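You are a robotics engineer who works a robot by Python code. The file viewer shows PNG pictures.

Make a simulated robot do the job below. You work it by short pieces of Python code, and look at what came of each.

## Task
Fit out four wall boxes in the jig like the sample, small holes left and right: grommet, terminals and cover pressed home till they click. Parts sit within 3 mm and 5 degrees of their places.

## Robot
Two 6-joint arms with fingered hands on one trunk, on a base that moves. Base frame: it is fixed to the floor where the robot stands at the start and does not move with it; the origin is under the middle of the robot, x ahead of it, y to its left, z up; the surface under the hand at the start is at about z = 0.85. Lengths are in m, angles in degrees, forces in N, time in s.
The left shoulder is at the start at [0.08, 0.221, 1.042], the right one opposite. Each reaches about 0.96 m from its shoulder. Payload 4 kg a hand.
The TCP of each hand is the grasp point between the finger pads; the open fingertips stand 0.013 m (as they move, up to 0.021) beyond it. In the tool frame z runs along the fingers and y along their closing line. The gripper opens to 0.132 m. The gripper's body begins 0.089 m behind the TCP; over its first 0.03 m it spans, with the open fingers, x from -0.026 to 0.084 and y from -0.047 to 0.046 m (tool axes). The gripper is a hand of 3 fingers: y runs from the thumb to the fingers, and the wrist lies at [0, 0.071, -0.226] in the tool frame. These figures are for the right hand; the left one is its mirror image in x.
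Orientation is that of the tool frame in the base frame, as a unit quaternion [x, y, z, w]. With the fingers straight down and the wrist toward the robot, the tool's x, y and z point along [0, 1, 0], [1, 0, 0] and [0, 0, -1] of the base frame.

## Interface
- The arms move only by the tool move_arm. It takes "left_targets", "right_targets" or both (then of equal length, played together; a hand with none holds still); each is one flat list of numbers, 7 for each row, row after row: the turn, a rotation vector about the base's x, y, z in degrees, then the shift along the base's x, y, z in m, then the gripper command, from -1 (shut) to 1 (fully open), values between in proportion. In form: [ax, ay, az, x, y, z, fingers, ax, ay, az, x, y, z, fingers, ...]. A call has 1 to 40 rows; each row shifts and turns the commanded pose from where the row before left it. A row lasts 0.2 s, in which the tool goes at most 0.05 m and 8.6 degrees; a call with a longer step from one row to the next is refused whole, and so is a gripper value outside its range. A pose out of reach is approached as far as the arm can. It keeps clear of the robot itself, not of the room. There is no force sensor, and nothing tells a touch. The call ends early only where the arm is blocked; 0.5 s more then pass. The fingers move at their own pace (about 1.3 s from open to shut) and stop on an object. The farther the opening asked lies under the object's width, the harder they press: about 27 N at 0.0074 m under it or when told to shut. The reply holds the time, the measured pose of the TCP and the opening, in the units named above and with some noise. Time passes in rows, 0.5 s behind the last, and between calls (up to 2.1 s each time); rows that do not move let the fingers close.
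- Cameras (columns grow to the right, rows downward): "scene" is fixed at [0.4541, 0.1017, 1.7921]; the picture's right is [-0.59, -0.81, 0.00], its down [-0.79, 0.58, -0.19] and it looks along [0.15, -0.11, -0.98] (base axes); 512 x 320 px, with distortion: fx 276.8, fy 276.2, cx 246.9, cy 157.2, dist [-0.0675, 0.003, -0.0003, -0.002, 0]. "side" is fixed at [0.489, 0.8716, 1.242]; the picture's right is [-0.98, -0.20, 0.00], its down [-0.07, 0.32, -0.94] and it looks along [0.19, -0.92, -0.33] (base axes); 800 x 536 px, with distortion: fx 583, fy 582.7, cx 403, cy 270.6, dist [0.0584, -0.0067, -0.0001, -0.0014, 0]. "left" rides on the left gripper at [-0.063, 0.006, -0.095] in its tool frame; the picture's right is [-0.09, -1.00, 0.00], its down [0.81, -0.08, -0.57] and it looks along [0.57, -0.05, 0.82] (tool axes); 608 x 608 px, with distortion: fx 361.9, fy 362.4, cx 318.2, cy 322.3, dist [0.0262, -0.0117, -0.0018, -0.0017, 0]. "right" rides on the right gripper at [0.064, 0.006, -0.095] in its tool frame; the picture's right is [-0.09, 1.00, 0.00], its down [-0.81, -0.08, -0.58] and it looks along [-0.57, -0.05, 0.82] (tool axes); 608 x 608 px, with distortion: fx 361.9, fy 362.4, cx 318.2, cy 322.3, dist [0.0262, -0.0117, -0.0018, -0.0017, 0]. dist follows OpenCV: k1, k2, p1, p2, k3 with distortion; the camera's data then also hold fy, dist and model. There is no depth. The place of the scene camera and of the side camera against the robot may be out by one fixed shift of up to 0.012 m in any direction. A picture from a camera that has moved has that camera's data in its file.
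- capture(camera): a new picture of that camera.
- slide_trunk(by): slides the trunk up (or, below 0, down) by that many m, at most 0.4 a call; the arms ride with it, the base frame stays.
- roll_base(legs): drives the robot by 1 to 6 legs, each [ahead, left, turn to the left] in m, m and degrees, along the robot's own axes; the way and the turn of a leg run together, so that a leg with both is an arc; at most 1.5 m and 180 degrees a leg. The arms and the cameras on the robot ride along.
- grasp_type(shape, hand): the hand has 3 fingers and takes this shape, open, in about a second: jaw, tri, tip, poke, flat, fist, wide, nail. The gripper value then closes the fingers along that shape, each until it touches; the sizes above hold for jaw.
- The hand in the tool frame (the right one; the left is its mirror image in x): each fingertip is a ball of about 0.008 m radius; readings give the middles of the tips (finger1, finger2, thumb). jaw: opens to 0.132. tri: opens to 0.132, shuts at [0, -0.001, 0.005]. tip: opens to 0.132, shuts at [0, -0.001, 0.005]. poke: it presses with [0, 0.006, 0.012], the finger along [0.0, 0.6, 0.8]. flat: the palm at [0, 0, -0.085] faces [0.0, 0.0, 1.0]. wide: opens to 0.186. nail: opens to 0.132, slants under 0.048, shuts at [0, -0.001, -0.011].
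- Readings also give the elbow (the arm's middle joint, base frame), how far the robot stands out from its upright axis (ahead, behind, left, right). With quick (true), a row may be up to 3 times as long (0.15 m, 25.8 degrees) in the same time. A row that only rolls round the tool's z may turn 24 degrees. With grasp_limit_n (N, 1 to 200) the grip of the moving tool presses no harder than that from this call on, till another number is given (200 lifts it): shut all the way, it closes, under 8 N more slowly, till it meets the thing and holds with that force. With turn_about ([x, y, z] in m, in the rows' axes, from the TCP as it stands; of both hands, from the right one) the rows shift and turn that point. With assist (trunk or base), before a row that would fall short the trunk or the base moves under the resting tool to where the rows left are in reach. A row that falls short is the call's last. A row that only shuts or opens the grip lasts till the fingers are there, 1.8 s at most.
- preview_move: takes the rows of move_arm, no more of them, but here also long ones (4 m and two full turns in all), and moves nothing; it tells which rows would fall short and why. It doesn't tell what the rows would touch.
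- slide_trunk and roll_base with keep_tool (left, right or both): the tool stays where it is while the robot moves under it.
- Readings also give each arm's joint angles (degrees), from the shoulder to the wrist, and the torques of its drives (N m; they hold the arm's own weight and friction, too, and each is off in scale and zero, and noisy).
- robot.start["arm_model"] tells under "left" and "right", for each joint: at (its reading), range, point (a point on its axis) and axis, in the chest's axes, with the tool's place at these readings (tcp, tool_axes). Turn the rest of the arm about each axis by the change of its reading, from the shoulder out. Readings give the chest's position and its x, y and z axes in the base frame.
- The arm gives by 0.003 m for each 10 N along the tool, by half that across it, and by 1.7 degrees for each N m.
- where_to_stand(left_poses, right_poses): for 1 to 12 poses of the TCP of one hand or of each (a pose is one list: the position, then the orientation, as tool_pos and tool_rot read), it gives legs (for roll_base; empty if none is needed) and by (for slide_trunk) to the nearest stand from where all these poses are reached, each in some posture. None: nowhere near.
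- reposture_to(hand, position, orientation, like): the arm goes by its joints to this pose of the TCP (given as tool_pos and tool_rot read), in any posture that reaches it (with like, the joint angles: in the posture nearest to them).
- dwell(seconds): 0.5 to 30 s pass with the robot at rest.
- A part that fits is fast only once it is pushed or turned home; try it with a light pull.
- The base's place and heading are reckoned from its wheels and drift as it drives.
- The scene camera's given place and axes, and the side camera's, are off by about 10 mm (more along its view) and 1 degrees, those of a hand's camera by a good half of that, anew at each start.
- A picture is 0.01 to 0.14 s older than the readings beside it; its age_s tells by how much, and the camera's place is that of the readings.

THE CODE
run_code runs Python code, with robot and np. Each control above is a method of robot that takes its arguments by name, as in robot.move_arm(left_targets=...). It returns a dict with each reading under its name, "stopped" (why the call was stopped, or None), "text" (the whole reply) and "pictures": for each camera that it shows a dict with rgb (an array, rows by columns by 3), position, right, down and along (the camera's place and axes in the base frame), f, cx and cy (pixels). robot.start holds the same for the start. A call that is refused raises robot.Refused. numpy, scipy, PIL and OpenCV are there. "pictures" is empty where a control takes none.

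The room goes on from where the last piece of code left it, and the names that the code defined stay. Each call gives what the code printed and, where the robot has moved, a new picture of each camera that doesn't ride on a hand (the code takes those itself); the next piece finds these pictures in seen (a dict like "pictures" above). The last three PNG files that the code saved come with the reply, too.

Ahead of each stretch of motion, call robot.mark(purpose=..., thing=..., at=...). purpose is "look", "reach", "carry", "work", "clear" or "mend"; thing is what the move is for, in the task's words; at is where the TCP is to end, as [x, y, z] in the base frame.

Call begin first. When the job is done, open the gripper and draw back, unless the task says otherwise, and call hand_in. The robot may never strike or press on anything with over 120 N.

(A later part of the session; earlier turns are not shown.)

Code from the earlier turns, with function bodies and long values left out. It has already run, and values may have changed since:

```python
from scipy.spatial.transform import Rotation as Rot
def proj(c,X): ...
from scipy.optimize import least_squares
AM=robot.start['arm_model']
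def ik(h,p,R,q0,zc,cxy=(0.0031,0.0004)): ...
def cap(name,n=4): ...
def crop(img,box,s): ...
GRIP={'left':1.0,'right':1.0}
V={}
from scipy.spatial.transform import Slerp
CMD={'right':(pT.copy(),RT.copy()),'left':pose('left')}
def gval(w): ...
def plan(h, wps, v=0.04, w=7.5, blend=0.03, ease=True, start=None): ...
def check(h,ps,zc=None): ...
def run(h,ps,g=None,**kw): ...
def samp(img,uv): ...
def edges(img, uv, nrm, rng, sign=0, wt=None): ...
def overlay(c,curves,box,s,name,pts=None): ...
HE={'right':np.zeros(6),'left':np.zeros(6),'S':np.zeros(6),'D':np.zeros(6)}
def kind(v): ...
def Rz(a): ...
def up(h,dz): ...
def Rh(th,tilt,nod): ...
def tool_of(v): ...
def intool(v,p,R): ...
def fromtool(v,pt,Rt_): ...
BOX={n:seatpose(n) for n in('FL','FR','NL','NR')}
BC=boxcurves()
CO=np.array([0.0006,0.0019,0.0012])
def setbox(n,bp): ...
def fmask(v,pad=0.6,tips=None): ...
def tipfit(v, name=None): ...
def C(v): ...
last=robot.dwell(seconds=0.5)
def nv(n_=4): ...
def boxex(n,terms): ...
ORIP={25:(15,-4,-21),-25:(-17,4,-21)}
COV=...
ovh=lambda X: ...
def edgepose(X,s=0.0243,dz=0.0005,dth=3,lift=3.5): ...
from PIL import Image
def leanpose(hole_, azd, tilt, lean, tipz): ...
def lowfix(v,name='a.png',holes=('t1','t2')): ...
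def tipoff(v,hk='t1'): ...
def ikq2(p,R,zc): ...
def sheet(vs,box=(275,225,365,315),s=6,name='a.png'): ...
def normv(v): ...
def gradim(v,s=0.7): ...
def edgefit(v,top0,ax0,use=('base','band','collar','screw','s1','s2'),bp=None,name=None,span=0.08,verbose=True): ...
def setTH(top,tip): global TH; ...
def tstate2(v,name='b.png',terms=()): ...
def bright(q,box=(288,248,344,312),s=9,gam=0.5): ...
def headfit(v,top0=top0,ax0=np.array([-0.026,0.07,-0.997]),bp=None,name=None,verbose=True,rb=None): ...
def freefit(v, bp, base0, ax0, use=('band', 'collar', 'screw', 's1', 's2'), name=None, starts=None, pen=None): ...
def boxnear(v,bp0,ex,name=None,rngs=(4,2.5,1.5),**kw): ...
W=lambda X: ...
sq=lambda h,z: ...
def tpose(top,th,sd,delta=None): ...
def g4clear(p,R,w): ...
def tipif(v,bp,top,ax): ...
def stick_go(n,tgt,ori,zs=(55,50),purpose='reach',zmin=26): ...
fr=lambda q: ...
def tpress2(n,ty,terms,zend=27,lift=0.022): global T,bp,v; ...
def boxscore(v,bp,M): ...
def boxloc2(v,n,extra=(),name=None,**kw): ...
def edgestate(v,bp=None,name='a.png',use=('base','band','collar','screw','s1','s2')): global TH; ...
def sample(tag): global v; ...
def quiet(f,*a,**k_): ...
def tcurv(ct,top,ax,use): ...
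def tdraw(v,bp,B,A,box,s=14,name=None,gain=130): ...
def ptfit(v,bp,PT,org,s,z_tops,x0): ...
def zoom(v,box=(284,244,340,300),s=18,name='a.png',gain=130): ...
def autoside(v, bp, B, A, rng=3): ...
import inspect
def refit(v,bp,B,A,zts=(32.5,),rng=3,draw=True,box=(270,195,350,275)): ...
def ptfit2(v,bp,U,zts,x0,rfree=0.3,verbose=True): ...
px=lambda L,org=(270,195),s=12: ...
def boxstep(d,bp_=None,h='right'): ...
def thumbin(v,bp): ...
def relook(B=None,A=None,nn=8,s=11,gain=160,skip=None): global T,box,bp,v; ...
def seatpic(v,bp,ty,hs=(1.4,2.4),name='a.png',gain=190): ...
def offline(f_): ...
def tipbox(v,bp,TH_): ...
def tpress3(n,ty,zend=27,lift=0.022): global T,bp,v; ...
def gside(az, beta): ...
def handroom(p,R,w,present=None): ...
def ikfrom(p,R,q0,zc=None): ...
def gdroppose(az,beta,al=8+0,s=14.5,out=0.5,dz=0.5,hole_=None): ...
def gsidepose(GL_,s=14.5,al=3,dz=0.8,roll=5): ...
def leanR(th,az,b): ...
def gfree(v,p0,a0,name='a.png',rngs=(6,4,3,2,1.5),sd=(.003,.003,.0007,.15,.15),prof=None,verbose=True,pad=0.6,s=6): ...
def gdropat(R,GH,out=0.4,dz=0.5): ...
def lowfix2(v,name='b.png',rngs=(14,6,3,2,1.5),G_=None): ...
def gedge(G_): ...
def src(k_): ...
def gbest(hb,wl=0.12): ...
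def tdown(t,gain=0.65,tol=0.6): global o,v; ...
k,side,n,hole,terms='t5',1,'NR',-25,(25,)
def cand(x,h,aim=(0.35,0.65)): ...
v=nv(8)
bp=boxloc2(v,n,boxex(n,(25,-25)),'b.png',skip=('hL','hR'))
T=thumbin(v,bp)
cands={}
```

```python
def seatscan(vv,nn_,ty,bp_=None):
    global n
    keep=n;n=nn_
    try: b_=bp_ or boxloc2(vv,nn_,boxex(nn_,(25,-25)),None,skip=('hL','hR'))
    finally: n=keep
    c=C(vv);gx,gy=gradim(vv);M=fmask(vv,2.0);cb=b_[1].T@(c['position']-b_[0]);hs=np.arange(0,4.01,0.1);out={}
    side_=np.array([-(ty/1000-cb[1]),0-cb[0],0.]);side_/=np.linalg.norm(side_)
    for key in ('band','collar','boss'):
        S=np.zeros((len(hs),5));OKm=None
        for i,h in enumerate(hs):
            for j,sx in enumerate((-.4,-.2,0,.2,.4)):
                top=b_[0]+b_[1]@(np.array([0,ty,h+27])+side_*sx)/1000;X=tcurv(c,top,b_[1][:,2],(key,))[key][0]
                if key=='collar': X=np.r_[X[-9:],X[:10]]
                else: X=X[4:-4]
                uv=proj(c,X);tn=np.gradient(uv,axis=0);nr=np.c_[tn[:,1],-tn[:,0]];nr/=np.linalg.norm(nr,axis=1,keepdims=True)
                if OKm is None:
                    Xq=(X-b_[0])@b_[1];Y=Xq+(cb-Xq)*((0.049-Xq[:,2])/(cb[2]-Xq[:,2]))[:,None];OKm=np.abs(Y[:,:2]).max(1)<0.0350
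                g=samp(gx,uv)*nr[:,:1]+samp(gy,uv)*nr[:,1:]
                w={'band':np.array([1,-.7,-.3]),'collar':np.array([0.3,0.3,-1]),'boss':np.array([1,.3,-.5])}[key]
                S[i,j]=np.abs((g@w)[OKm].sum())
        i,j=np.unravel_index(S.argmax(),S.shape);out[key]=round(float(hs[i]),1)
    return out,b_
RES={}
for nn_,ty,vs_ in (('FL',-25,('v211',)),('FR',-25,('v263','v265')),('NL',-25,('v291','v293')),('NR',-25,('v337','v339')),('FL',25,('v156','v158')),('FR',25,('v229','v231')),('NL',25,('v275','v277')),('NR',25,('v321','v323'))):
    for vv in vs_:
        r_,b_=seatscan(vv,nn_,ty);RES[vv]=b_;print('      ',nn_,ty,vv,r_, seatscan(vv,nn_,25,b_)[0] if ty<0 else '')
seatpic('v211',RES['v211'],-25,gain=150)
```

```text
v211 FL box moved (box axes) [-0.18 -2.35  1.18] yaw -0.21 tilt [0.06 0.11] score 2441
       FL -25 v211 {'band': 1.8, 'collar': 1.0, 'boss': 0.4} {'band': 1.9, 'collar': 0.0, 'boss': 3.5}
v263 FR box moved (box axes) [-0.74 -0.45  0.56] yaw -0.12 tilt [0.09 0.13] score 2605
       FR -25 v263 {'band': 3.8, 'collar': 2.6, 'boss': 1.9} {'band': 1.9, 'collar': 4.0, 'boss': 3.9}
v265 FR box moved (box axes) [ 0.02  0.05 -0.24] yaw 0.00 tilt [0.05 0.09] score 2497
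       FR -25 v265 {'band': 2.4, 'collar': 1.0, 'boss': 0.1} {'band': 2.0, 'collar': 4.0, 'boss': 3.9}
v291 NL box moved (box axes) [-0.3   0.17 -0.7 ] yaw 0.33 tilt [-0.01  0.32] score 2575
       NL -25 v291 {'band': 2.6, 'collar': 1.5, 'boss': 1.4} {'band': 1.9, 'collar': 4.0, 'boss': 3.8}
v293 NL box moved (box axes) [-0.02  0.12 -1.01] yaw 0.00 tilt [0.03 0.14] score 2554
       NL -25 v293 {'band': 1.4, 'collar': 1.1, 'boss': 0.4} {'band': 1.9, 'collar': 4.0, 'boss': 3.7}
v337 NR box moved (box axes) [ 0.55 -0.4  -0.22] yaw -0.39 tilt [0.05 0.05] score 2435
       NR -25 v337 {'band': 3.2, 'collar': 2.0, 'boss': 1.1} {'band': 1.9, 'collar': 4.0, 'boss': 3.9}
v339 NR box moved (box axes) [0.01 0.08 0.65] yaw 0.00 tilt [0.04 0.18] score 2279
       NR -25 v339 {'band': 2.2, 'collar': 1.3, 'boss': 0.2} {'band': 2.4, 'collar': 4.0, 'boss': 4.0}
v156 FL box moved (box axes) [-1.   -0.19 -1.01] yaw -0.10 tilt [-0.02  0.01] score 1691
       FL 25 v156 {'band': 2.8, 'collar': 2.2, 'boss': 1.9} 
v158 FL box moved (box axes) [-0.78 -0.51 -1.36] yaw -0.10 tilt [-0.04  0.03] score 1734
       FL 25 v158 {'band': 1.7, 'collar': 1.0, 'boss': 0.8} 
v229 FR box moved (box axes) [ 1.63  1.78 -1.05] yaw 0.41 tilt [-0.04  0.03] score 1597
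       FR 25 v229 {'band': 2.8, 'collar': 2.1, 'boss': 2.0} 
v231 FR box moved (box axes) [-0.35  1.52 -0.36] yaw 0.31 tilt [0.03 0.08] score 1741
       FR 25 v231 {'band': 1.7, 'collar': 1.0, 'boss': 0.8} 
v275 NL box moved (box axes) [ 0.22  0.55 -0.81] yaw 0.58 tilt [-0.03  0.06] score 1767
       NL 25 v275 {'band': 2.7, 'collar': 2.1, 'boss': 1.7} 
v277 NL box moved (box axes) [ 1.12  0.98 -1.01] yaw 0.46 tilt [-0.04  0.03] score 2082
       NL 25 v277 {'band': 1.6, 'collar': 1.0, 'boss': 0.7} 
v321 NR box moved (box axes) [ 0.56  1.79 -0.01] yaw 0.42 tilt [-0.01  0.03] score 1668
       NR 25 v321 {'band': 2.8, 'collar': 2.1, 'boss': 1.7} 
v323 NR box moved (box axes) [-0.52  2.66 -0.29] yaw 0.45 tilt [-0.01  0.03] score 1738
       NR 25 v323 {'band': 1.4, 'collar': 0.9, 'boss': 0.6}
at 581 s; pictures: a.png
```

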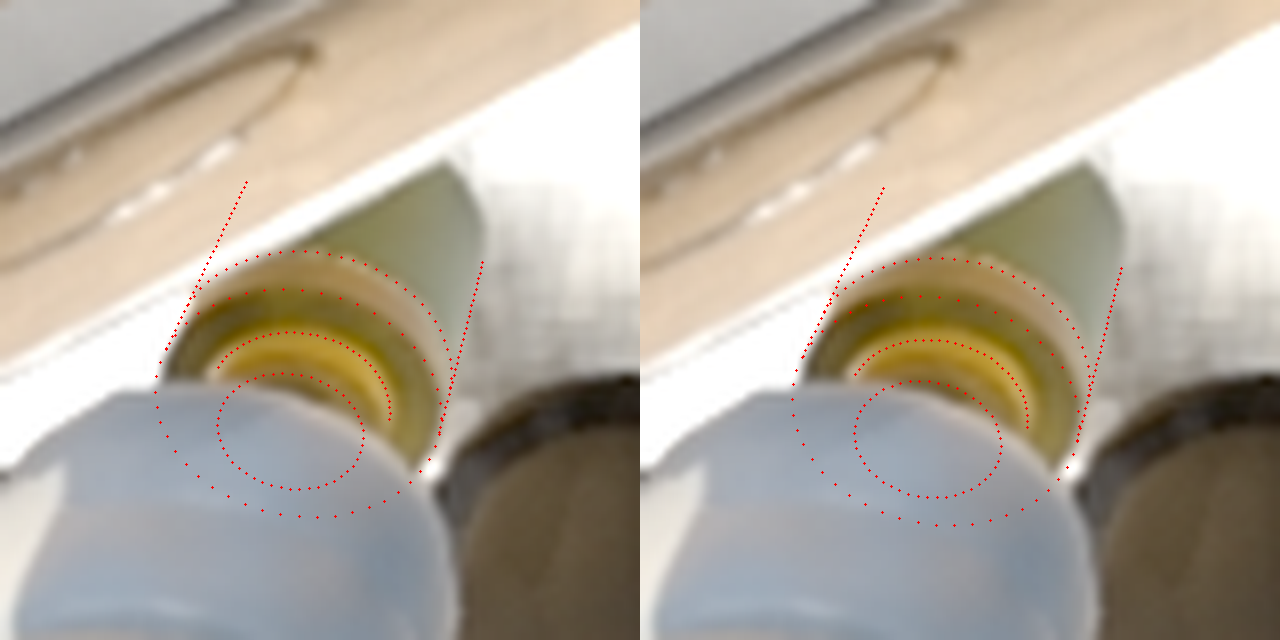

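```python
print(COV,BOX.keys())
print({k_:v_ for k_,v_ in last.items() if k_.startswith('left') or k_.startswith('chest')});print(CMD['left'])
print([vv for vv in V if kind(vv)=='left'])
```

```text
{'c3': array([ 0.4849, -0.1941,  0.876 ]), 'c2': array([ 0.7939, -0.1225,  0.876 ]), 'c1': array([0.6514, 0.2188, 0.876 ]), 'c0': array([0.8086, 0.3838, 0.876 ])} dict_keys(['FL', 'FR', 'NL', 'NR'])
{'left_tool_pos': [0.3224, 0.4735, 0.9966], 'left_tool_rot': [0.52, 0.799, 0.293, 0.071], 'left_opening': 0.1321, 'left_shape': 'jaw', 'left_fingertips': [[-0.0117, 0.0738, 0.005], [0.0124, 0.0739, 0.0051], [-0.0001, -0.0754, 0.0043]], 'left_joint angles': [41.9, -16.0, 0.0, 120.8, -12.9, -107.9, -17.7], 'left_joint torques': [0.39, 3.93, -0.28, 6.57, -0.25, 0.11, 0.16], 'left_elbow': [0.0309, 0.1758, 1.1715], 'chest position': [0.0, 0.0002, 1.5396], 'chest axes': [[1.0, 0.0, -0.0009], [0.0, 1.0, -0.0006], [0.0009, 0.0006, 1.0]]}
(array([0.3246, 0.4728, 0.9966]), array([[-0.4486,  0.7902,  0.4175],
       [ 0.8732,  0.288 ,  0.3931],
       [ 0.1904,  0.5409, -0.8192]]))
[]
at 581 s; pictures: none, as the robot has not moved
```

```python
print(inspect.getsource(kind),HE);print([(vv,kind(vv)) for vv in list(V)[:12]])
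Q0={'right':np.array([0,20,0,80,-20,-80,-130.]),'left':np.array([0,20,0,80,20,-80,-17.])}
print(AM['left']['range'],AM['right']['range'])
def reach(h,p,th,zc,nod=0):
    best=None
    for j7 in ((-130,-60) if h=='right' else (-130,-60,0,60,130)):
        q0=Q0[h].copy();q0[6]=j7;q,e,_=ik(h,np.array(p),Rh(th,0,nod),q0,zc)
        if best is None or e<best[1]-1e-5: best=(q,e)
        if e<1e-4: break
    return best
def table(h,xy,zs,zc,nod=0,ths=range(-60,61,15)):
    ok=[]
    for th in ths:
        rs=[reach(h,[xy[0],xy[1],z],th,zc,nod) for z in zs]
        if max(r[1] for r in rs)<3e-4 and min(r[0][3] for r in rs)>22 and min(r[0][5] for r in rs)>-113: ok.append(th)
    return ok
for zc in (1.32,1.36,1.40,1.45):
    print('chest',zc)
    print('  R c3',table('right',COV['c3'],(0.86,0.97),zc),'c2',table('right',COV['c2'],(0.86,0.93),zc),'FR',table('right',BOX['FR'][0],(0.91,0.98),zc),'NR',table('right',BOX['NR'][0],(0.91,0.98),zc))
    print('  L c1',table('left',COV['c1'],(0.86,0.97),zc),'c0',table('left',COV['c0'],(0.86,0.93),zc),'FL',table('left',BOX['FL'][0],(0.91,0.98),zc),'NL',table('left',BOX['NL'][0],(0.91,0.98),zc))
```

```text
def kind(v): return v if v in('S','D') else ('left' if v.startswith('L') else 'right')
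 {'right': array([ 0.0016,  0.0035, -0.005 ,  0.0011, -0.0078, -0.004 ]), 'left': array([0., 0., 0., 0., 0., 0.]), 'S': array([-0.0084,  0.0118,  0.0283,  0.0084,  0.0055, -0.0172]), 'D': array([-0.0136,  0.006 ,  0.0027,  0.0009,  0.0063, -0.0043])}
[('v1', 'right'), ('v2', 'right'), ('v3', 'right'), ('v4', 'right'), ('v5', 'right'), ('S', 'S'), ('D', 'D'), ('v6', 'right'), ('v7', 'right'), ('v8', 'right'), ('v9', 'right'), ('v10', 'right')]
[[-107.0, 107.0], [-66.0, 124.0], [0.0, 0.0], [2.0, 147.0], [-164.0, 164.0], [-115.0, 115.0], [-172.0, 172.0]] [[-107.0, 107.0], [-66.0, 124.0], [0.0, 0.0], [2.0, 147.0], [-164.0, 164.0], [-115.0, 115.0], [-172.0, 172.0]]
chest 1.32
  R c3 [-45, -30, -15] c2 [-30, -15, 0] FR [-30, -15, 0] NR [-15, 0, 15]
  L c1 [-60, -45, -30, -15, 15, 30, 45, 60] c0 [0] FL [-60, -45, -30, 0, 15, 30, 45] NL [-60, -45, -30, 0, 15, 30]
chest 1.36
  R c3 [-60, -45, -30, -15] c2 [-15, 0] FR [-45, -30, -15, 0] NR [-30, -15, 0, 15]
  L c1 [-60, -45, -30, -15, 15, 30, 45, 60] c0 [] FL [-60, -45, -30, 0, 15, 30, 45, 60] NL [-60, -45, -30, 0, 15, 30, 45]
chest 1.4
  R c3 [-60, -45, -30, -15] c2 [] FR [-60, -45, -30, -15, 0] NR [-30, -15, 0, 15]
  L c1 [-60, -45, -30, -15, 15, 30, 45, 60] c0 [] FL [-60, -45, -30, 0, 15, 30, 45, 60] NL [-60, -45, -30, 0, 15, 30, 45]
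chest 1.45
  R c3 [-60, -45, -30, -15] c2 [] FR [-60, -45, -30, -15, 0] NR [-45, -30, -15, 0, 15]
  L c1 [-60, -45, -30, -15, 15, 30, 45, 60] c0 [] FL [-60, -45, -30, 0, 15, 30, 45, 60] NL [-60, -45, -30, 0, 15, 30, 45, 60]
at 581 s; pictures: none, as the robot has not moved
```

```python
ck='c3';Rk=Rh(-31.5,0,0);pk=COV[ck]+[0,0,0.028]-Rk@np.array([0,0.003,0]);p0,R0=CMD['right']
sl=Slerp([0,1],Rot.from_matrix([R0,Rk]));f=lambda s,z:(np.r_[(p0+(pk-p0)*s)[:2],z],sl(s).as_matrix())
ps=plan('right',[(p0+[0,0,0.018],R0),f(0.3,0.962),f(0.9,0.94),(pk+CO,Rk)],v=0.035,w=7,blend=0.015);print(len(ps))
assert check('right',ps+[(pk-[0,0,0.04],Rk)])<1e-3
gs=list(np.interp(np.arange(len(ps)),[0,1,6],[1,1,gval(0.036)]))
robot.mark(purpose='reach',thing='cover',at=list(map(float,pk-[0,0,0.036])))
run('right',ps,gs)
v=nv(10);Image.fromarray(np.clip(V[v]['rgb']*1.3,0,255).astype(np.uint8)).resize((1216,1216),Image.LANCZOS).save('a.png')
```

```text
10
ik err 0.0000 min [ -39.   -5.   87.  -31.  -99. -131.] max [ -10.   -0.  105.  -20.  -56. -111.]
stopped: None | t 583.9 | right [0.4912, -0.198, 0.9072] [-0.491, 0.871, 0.0, -0.001] open 0.0361 q [-9.5, -4.1, 0.0, 95.2, -28.4, -61.8, -132.3] chest [0.0012, -0.0008, 1.5404]
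   meas-cmd mm [ 3.1 -4.2  2. ] deg [-0.06  0.1   0.32] tq [-0.42, 6.99, -1.15, 6.96, -0.35, 0.45, 0.04]
at 584 s; pictures: scene, side, a.png
```

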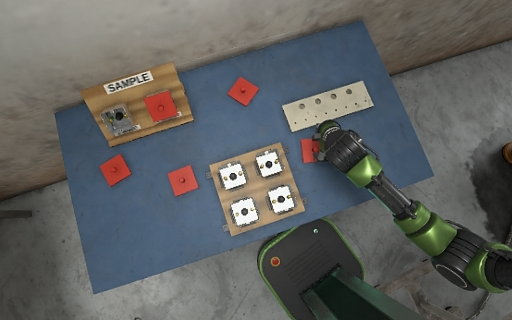

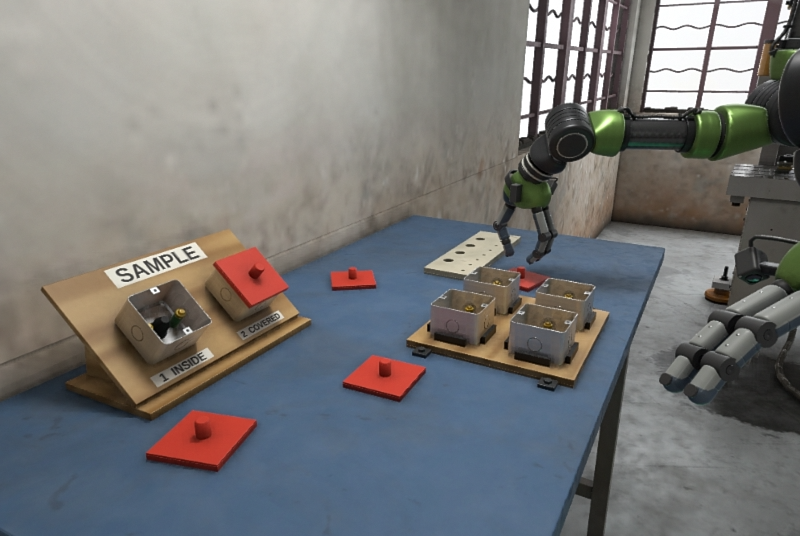

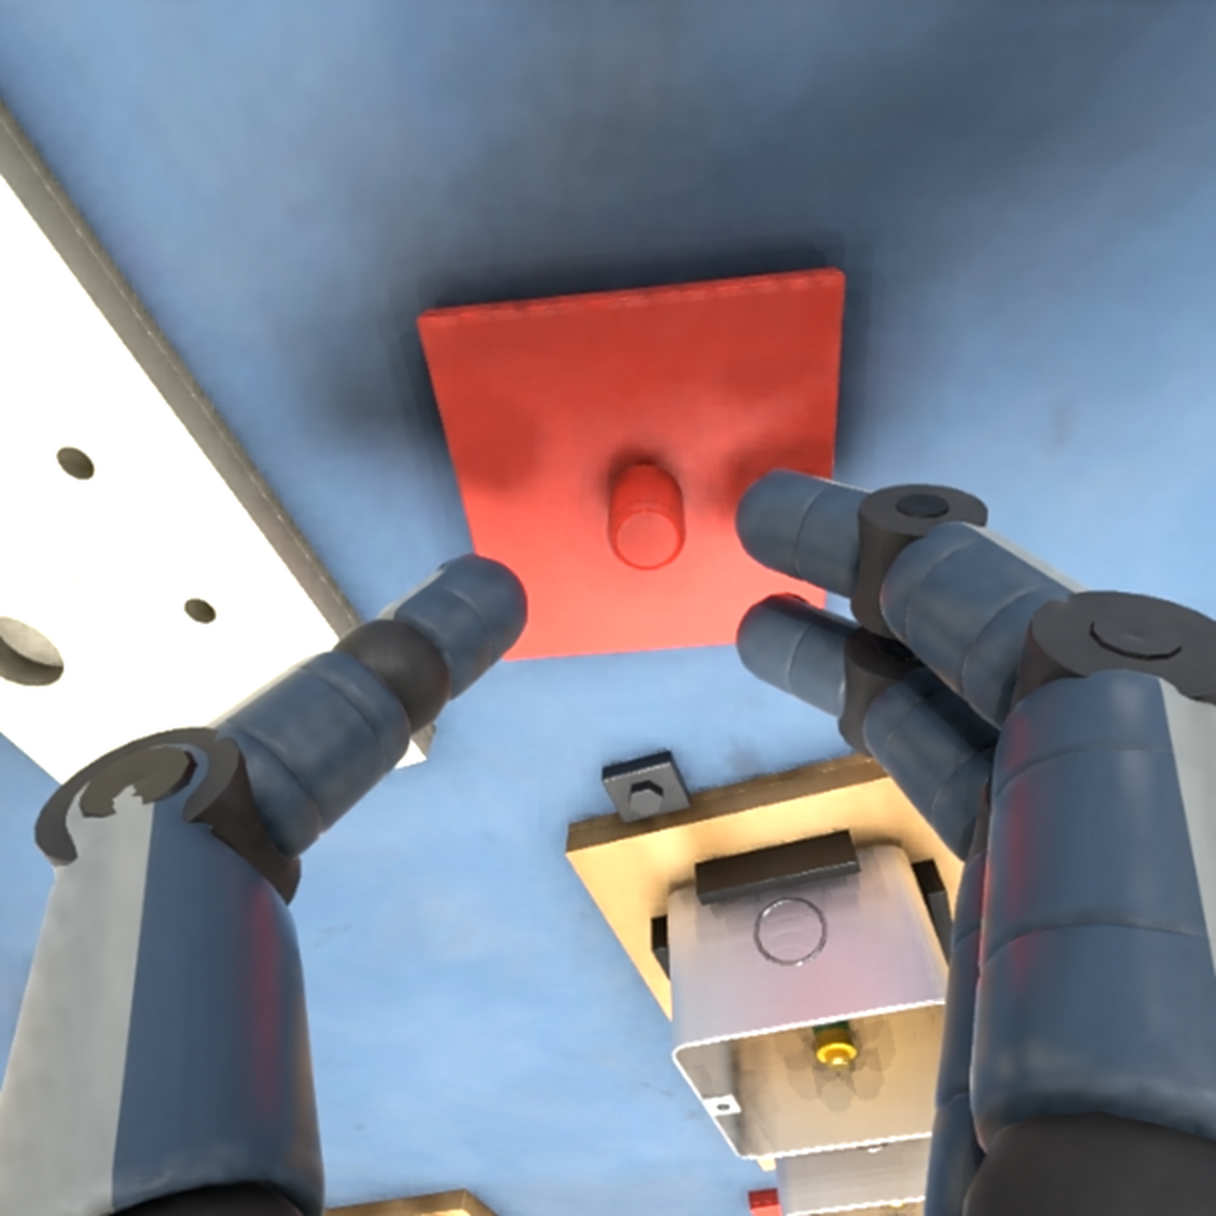

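```python
crop(np.clip(V[v]['rgb']*1.5,0,255),(195,120,435,340),5).save('a.png')
sd=cap('side',16);W_=Image.new('RGB',(1500,1100))
W_.paste(crop(sd['rgb']*1.4,(135,400,270,480),7),(0,0));W_.paste(crop(sd['rgb']*1.4,(335,345,435,410),7),(0,600));W_.paste(crop(sd['rgb']*1.4,(200,235,300,335),7),(780,400));W_.save('b.png')
print([(b[0],len(b[1]),np.abs(b[1]).max(0)) for b in BC])
```

```text
[('hC', 48, array([0.0099, 0.0099, 0.    ])), ('hL', 20, array([0.0028, 0.0278, 0.    ])), ('hR', 20, array([0.0028, 0.0278, 0.    ])), ('lF', 16, array([0.0343, 0.0019, 0.049 ])), ('lN', 16, array([0.0343, 0.0019, 0.049 ])), ('rim', 24, array([0.037 , 0.031 , 0.0491])), ('rim', 24, array([0.031 , 0.037 , 0.0491])), ('rim', 24, array([0.037 , 0.031 , 0.0491])), ('rim', 24, array([0.031 , 0.037 , 0.0491]))]
at 584 s; pictures: a.png, b.png
```

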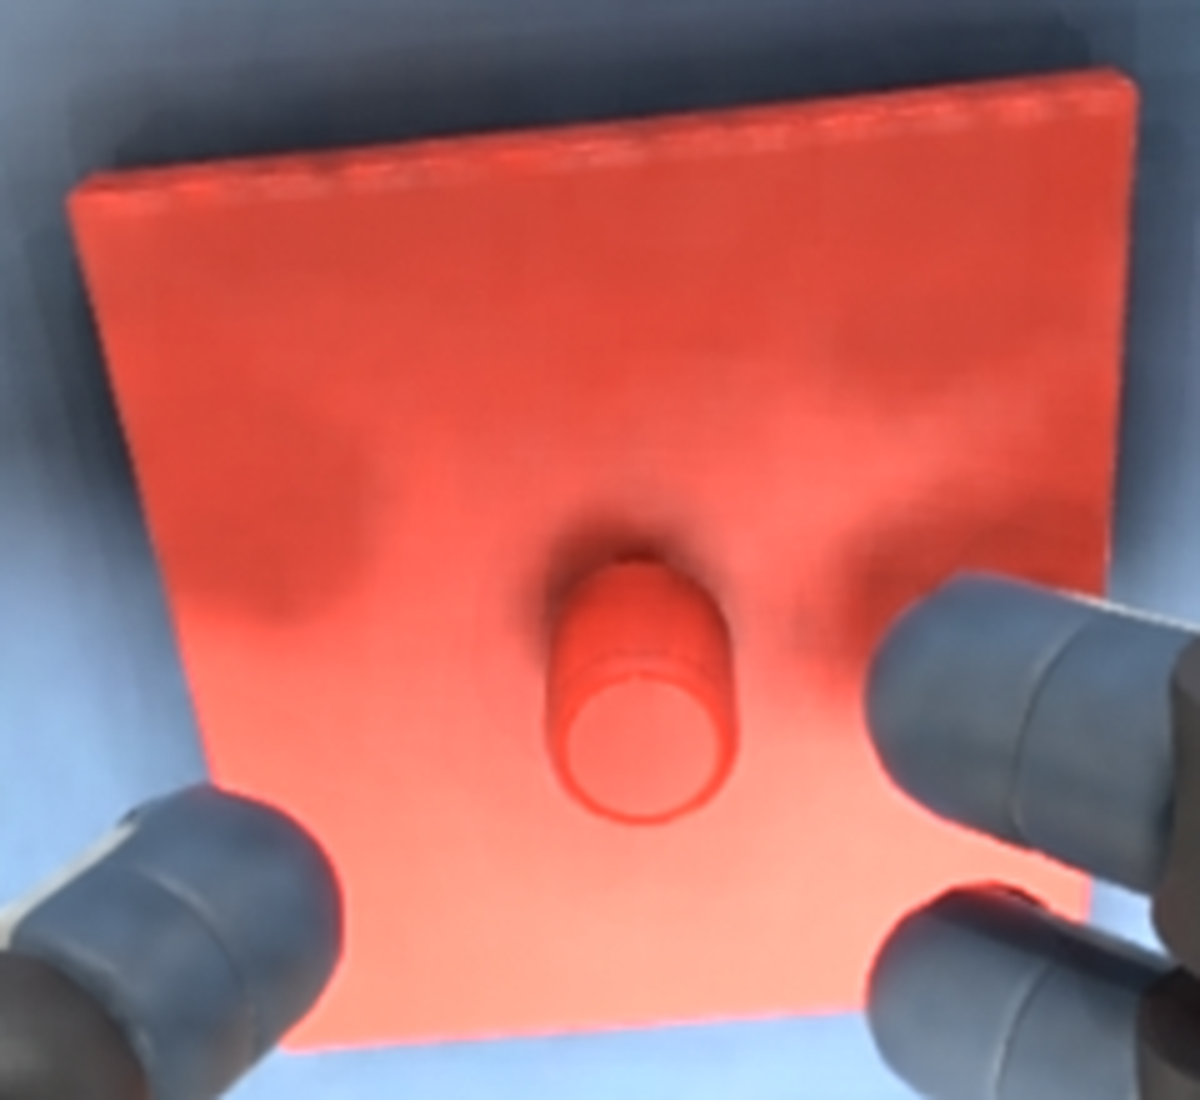

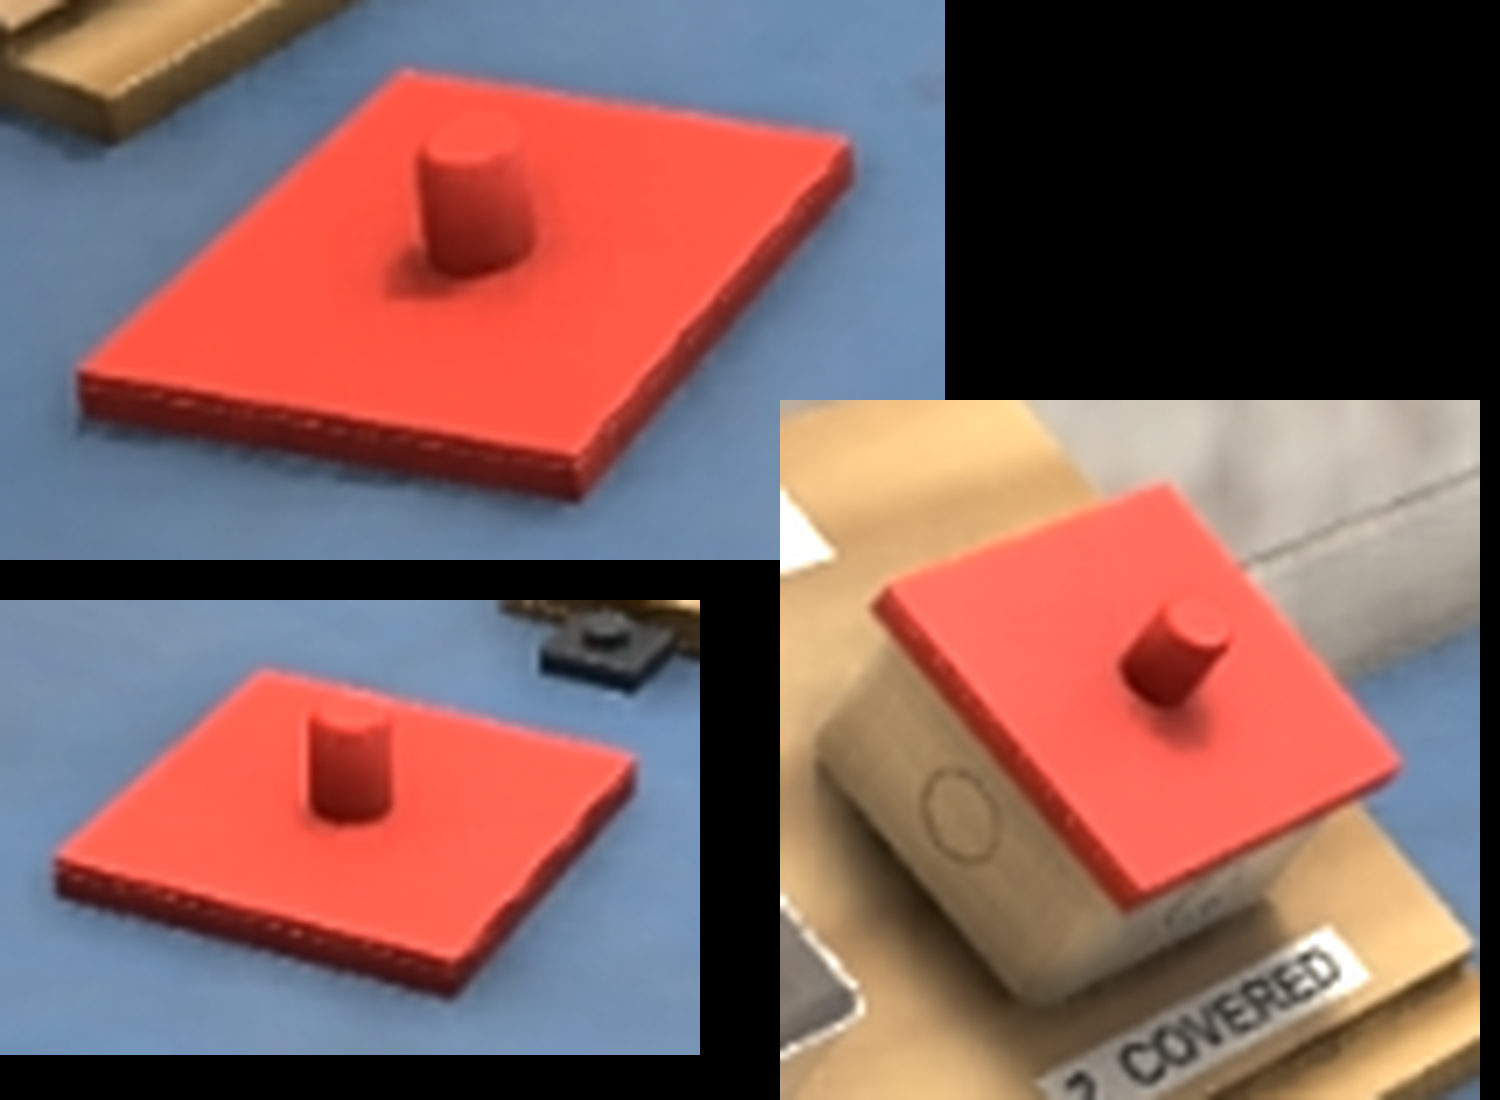

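```python
CD=np.array([0.040,0.007,0.0075,0.027,0.0062])   # half side, thickness, knob radius, knob top, top-face radius
def covcur(c,p,R,D,knob=True):
    cc=R.T@(c['position']-p);out=[];s=np.linspace(-0.93,0.93,32)
    for d in ([1,0],[0,1],[-1,0],[0,-1]):
        d=np.array(d+[0.]);w=np.array([-d[1],d[0],0]);z=0 if cc@d>D[0] else D[1]
        out.append(('edge',p+(d*D[0]+s[:,None]*w*D[0]+[0,0,z])@R.T,np.tile(R@d,(len(s),1))))
    if knob:
        an=np.radians(np.arange(0,360,9));dd=np.c_[np.cos(an),np.sin(an),0*an];out.append(('ktop',p+(dd*D[4]+[0,0,D[3]])@R.T,dd@R.T))
        a0=np.arctan2(cc[1],cc[0]);da=np.arccos(D[2]/np.hypot(*cc[:2]));zs=np.linspace(D[1]+0.001,D[3]-0.003,10)
        for sg in (1,-1):
            d=np.array([np.cos(a0+sg*da),np.sin(a0+sg*da),0]);out.append(('kside',p+(d*D[2]+zs[:,None]*[0,0,1])@R.T,np.tile(R@d,(len(zs),1))))
        an=a0+np.radians(np.linspace(-70,70,16));dd=np.c_[np.cos(an),np.sin(an),0*an];out.append(('kbase',p+(dd*D[2]+[0,0,D[1]])@R.T,dd@R.T))
    return out
def covmeas(c,M,cur,rng):
    ms=[]
    for nm,X,d in cur:
        uv=proj(c,X);tn=np.gradient(uv,axis=0);nr=np.c_[tn[:,1],-tn[:,0]];nr/=np.linalg.norm(nr,axis=1,keepdims=True);nr*=np.sign(np.sum(nr*(proj(c,X+1e-4*d)-uv),1))[:,None]
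        ok=(uv>10).all(1)&(uv<598).all(1);iu=np.clip(uv.round().astype(int),0,607);ok&=M[iu[:,1],iu[:,0]]==0;uvc=np.clip(uv,10,598)
        if nm=='edge': E,s=edges(c['rgb'],uvc,nr,rng,0,[-1,1,0]);ok&=s>8
        elif nm=='ktop': E,s=edges(c['rgb'],uvc,nr,min(rng,4),0,[0,-0.5,-0.5]);ok&=s>1.5
        elif nm=='kside': E,s=edges(c['rgb'],uvc,nr,min(rng,4),0,[0,0.5,0.5]);ok&=s>1.5
        else: E,s=edges(c['rgb'],uvc,nr,min(rng,4),0,[-1,0,0]);ok&=s>2.5
        ms.append((E,nr,ok,1 if nm=='edge' else 0.5))
    return ms
def covres(c,cur,ms): return np.concatenate([np.sum((proj(c,X)-E)*nr,1)[ok]*w for (nm,X,d),(E,nr,ok,w) in zip(cur,ms)])
def covfit(v,p0,R0,sd=(.004,.004,1e-5,1e-4,1e-4,.06),freeD=False,rngs=(14,6,3,1.5),name='a.png',knob=True,verbose=True):
    global CD
    c=C(v);M=fmask(v,1.2);x=np.zeros(11);S=np.r_[sd,np.array([.002,.002,.001,.003,.001]) if freeD else np.ones(5)*1e-6]
    mk=lambda y:(p0+y[:3],Rot.from_rotvec(y[3:6]).as_matrix()@R0,CD+y[6:])
    for i,rng in enumerate(rngs):
        kb=knob and rng<10;ms=covmeas(c,M,covcur(c,*mk(x),kb),rng)
        rr=least_squares(lambda y:np.r_[covres(c,covcur(c,*mk(y),kb),ms),0.3*y/S],x,loss='cauchy',f_scale=0.4 if rng<4 else 1.5,x_scale=S);x=rr.x
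    p,R,D=mk(x);tp,tR=tool_of(v)
    if verbose: print(v,'cover',p.round(4),'yaw %.2f'%np.degrees(np.arctan2(R[1,0],R[0,0])),'tilt',np.degrees(R[:2,2]).round(2),'in tool',(tR.T@(p-tp)*1000).round(2),np.degrees((tR.T@R[:,2])[:2]).round(2),'res %.2f'%np.median(np.abs(rr.fun[:-11])),[int(m[2].sum()) for m in ms],(D*1000).round(2) if freeD else '')
    if freeD: CD=D
    if name:
        cur=covcur(c,p,R,D,knob);uv=np.concatenate([proj(c,X)[m[2]] for (nm,X,d),m in zip(cur,ms)]);lo=np.maximum(uv.min(0).astype(int)-25,0);hi=np.minimum(uv.max(0).astype(int)+25,608)
        overlay(c,[(uv,'yellow')],np.r_[lo,hi],900/(hi-lo).max(),name)
    return p,R
K=covfit(v,np.r_[COV[ck][:2],0.849],Rz(-31.5),freeD=True,rngs=(20,10,5,3,2,1.5));vk=v
```

```text
v340 cover [ 0.4871 -0.1962  0.849 ] yaw -31.01 tilt [-0.  0.] in tool [-1.63  2.26 56.4 ] [-0.01  0.06] res 0.06 [19, 23, 15, 32, 40, 10, 10, 7] [40.43  8.36  7.94 27.85  5.94]
at 584 s; pictures: a.png
```

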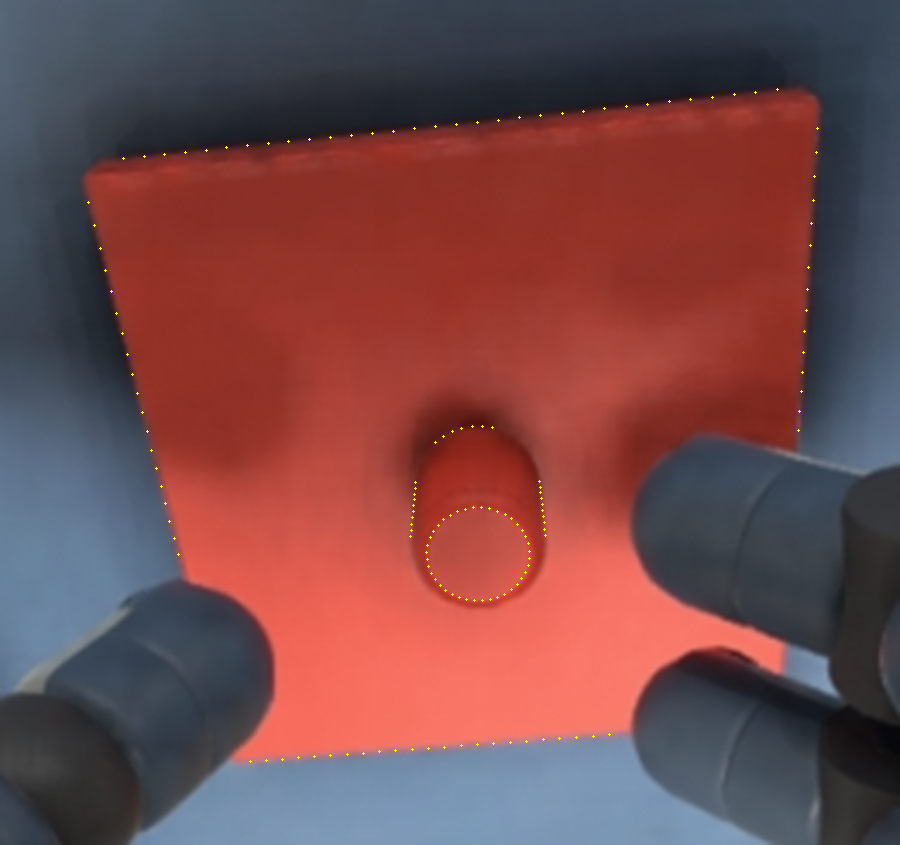

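```python
def covgoal(v,K,gap=1.5,ya=3.0):
    tp,tR=tool_of(v);return K[0]+[0,0,CD[1]+0.013+gap/1000]-tR@np.array([0,ya/1000,0])-tp
d=covgoal(v,K);print(d);p0,R0=CMD['right']
ps=[(p0+d*[a,a,b],R0) for a,b in ((0.5,0.25),(0.8,0.6),(0.8,0.87),(0.8,1),(0.8,1),(0.8,1))]
run('right',ps,[GRIP['right']]*2+[gval(0.028)]*3+[-1],grasp_limit_n=12)
v=nv(8);K=covfit(v,*K,sd=(.003,.003,.001,.005,.005,.05));KH=intool(v,*K);print(last['right_fingertips'])
```

```text
[ 0.0014  0.001  -0.0335]
stopped: None | t 585.8 | right [0.4917, -0.1972, 0.8731] [-0.491, 0.871, 0.001, -0.001] open 0.0124 q [-9.8, -3.1, 0.0, 88.4, -30.1, -56.9, -128.8] chest [0.0011, -0.0006, 1.5404]
   meas-cmd mm [ 2.5 -4.3  1.4] deg [0.04 0.16 0.32] tq [-0.03, 7.53, -1.05, 6.51, -0.32, 0.37, -0.02]
v341 cover [ 0.4879 -0.1967  0.8487] yaw -31.03 tilt [0.05 0.19] in tool [ 0.99  2.6  22.52] [-0.15  0.11] res 0.08 [17, 20, 12, 32, 28, 0, 0, 9] 
[[0.0124, 0.0144, 0.0046], [-0.012, 0.0135, 0.0053], [0.0002, -0.014, 0.0046]]
at 586 s; pictures: scene, side, a.png
```

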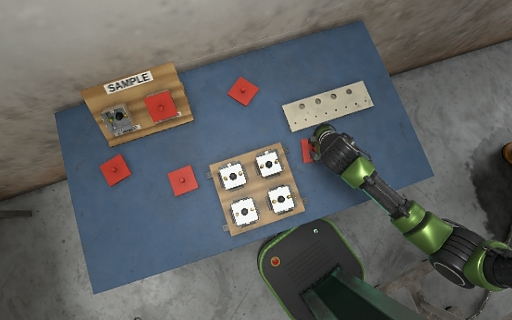

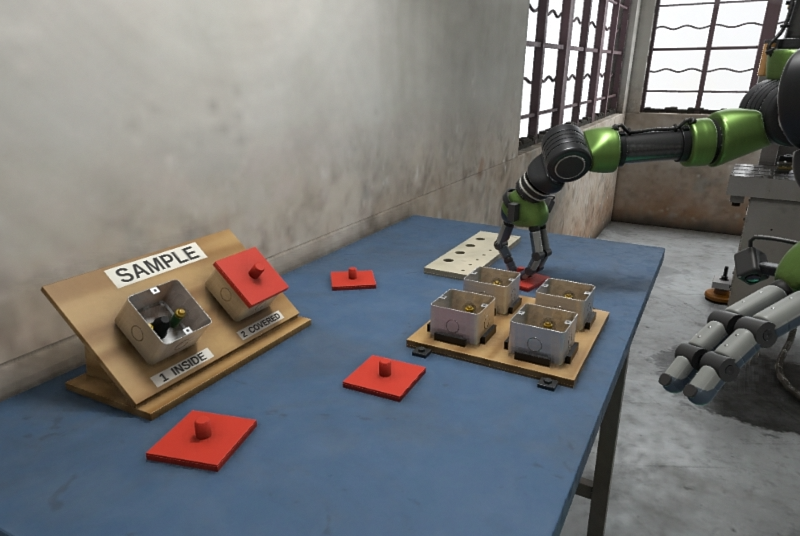

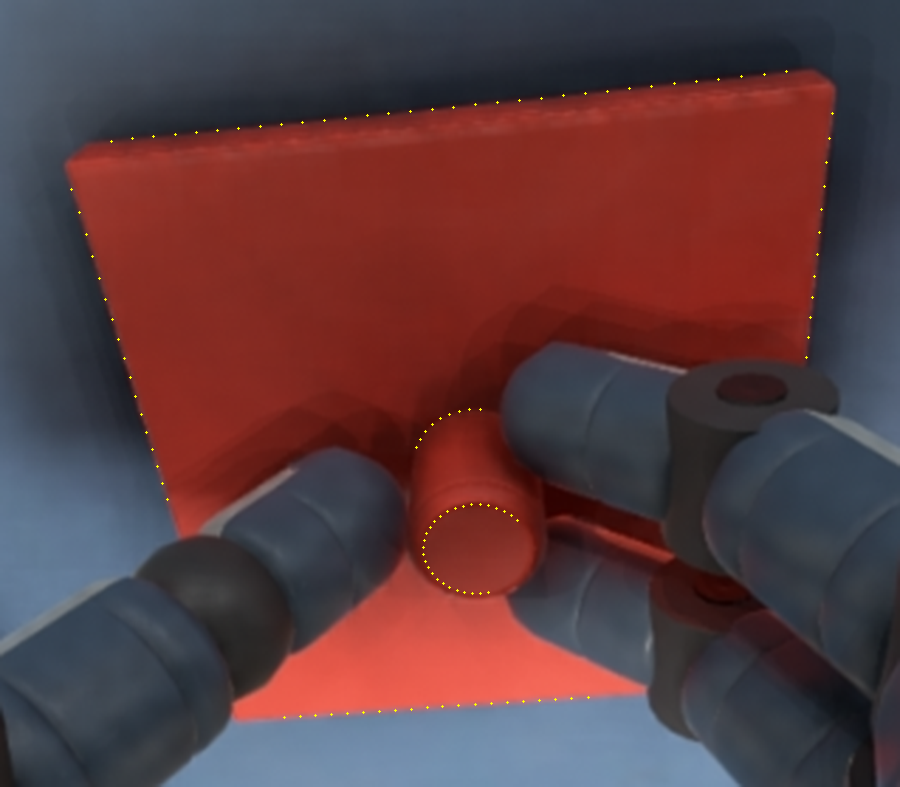

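```python
v=nv(8);f_=tipfit(v,'b.png');K=covfit(v,*K,sd=(.003,.003,.001,.005,.005,.05),name=None);KH=intool(v,*K)
print(V[v]['rs'][-1].keys());print(V[v]['rs'][-1].get('right_fingertips'),V[v]['rs'][-1].get('right_opening'))
kn=KH[0]*1000
for (x,r),(y,z) in zip(((12,8),(-12,8),(0,9)),f_): print('gap',round(np.hypot(x-kn[0],y-kn[1])-r-8,2),'over plate',round(kn[2]-8.4-z-r,2))
```

```text
tips A,B,T (y,z) [[14.43, 4.45], [13.08, 5.88], [-14.56, 4.06]] read [ 14.4  13.5 -14. ]
v342 cover [ 0.4879 -0.1967  0.8487] yaw -31.03 tilt [0.04 0.2 ] in tool [ 0.99  2.6  22.51] [-0.15  0.12] res 0.08 [17, 20, 12, 32, 28, 0, 0, 9] 
dict_keys(['stopped', 'text', 'taken'])
None None
gap 0.16 over plate 1.66
gap 0.69 over plate 0.23
gap 0.19 over plate 1.05
at 586 s; pictures: b.png
```

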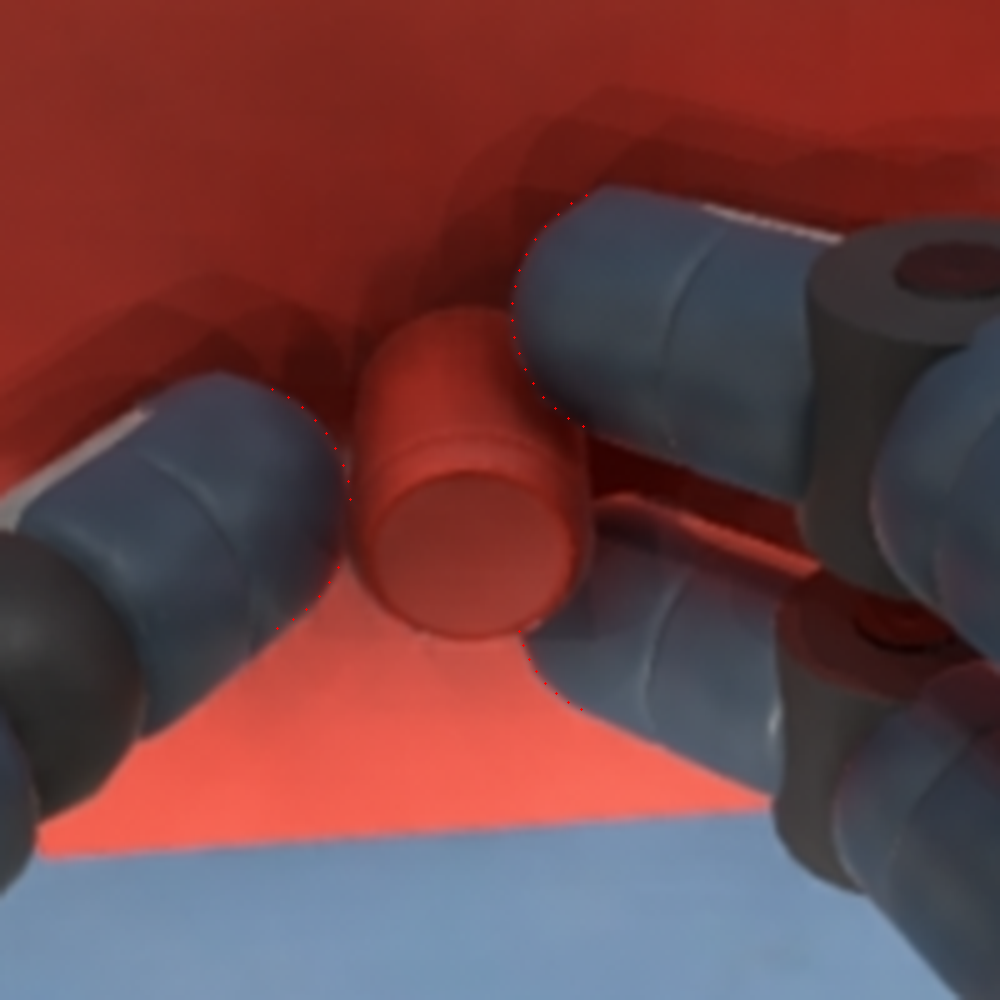

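```python
n='NR'
def covpose(bp_,hgt,KH):
    # tool pose that holds the cover level and square over the box, its skirt's lower edge hgt above the rim
    Rb=Rz(np.degrees(np.arctan2(bp_[1][1,0],bp_[1][0,0])));cur=CMD[H_][1]@KH[1]
    Rc=min([Rb@Rz(90*i) for i in range(4)],key=lambda R:Rot.from_matrix(R@cur.T).magnitude())
    R=Rc@KH[1].T;return bp_[0]+bp_[1]@[0,0,0.049]+[0,0,hgt/1000]-R@KH[0],R
H_='right'
robot.mark(purpose='carry',thing='cover',at=list(map(float,covpose(BOX[n],-5,KH)[0])))
run('right',[up('right',z) for z in (0.003,0.012)])
v=nv(6);K=covfit(v,*fromtool(v,*KH),sd=(.002,.002,.002,.03,.03,.03),rngs=(6,3,1.5));KH2=intool(v,*K);print(last['right_fingertips'])
if abs(KH2[0][2]-KH[0][2])<0.0015:
    KH=KH2;a=covpose(BOX[n],30,KH);a=(a[0]+CO,a[1]);p0,R0=CMD['right'];sl=Slerp([0,1],Rot.from_matrix([R0,a[1]]))
    ps=plan('right',[(np.r_[p0[:2]+(a[0]-p0)[:2]*0.08,0.945],R0),(np.r_[p0[:2]+(a[0]-p0)[:2]*0.4,a[0][2]],sl(0.4).as_matrix()),a],v=0.03,blend=0.015);assert check('right',ps)<1e-3
    run('right',ps)
    v=nv(10);Image.fromarray(np.clip(V[v]['rgb']*1.3,0,255).astype(np.uint8)).resize((1216,1216),Image.LANCZOS).save('b.png')
```

```text
stopped: None | t 586.8 | right [0.4914, -0.1964, 0.8851] [-0.491, 0.871, 0.001, -0.001] open 0.0083 q [-9.8, -3.5, 0.0, 91.0, -29.5, -58.7, -130.0] chest [0.0012, -0.0007, 1.5403]
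   meas-cmd mm [ 2.2 -3.5  1.4] deg [0.04 0.16 0.32] tq [-0.35, 7.35, -1.63, 7.44, -0.29, 0.28, -0.01]
v343 cover [ 0.4862 -0.1966  0.8622] yaw -33.76 tilt [-1.52  1.22] in tool [ 1.15  2.52 22.45] [-0.21  1.94] res 0.07 [18, 16, 12, 32, 14, 0, 0, 7] 
[[0.0118, 0.0118, 0.005], [-0.0113, 0.01, 0.0051], [-0.0004, -0.0113, 0.0028]]
ik err 0.0000 min [ -39.   -5.   94.  -31.  -78. -132.] max [ -11.   -3.  106.  -29.  -62. -125.]
stopped: None | t 589.3 | right [0.4257, -0.0096, 0.9667] [-0.608, 0.794, 0.014, -0.008] open 0.0084 q [-38.6, -2.8, 0.0, 104.1, -30.5, -77.9, -126.0] chest [0.0019, 0.0012, 1.5419]
   meas-cmd mm [ 1.9 -3.6  1.8] deg [ 0.01 -0.12 -0.03] tq [-0.2, 8.29, -1.64, 7.27, -0.26, 0.3, 0.01]
at 589 s; pictures: scene, side, a.png, b.png
```

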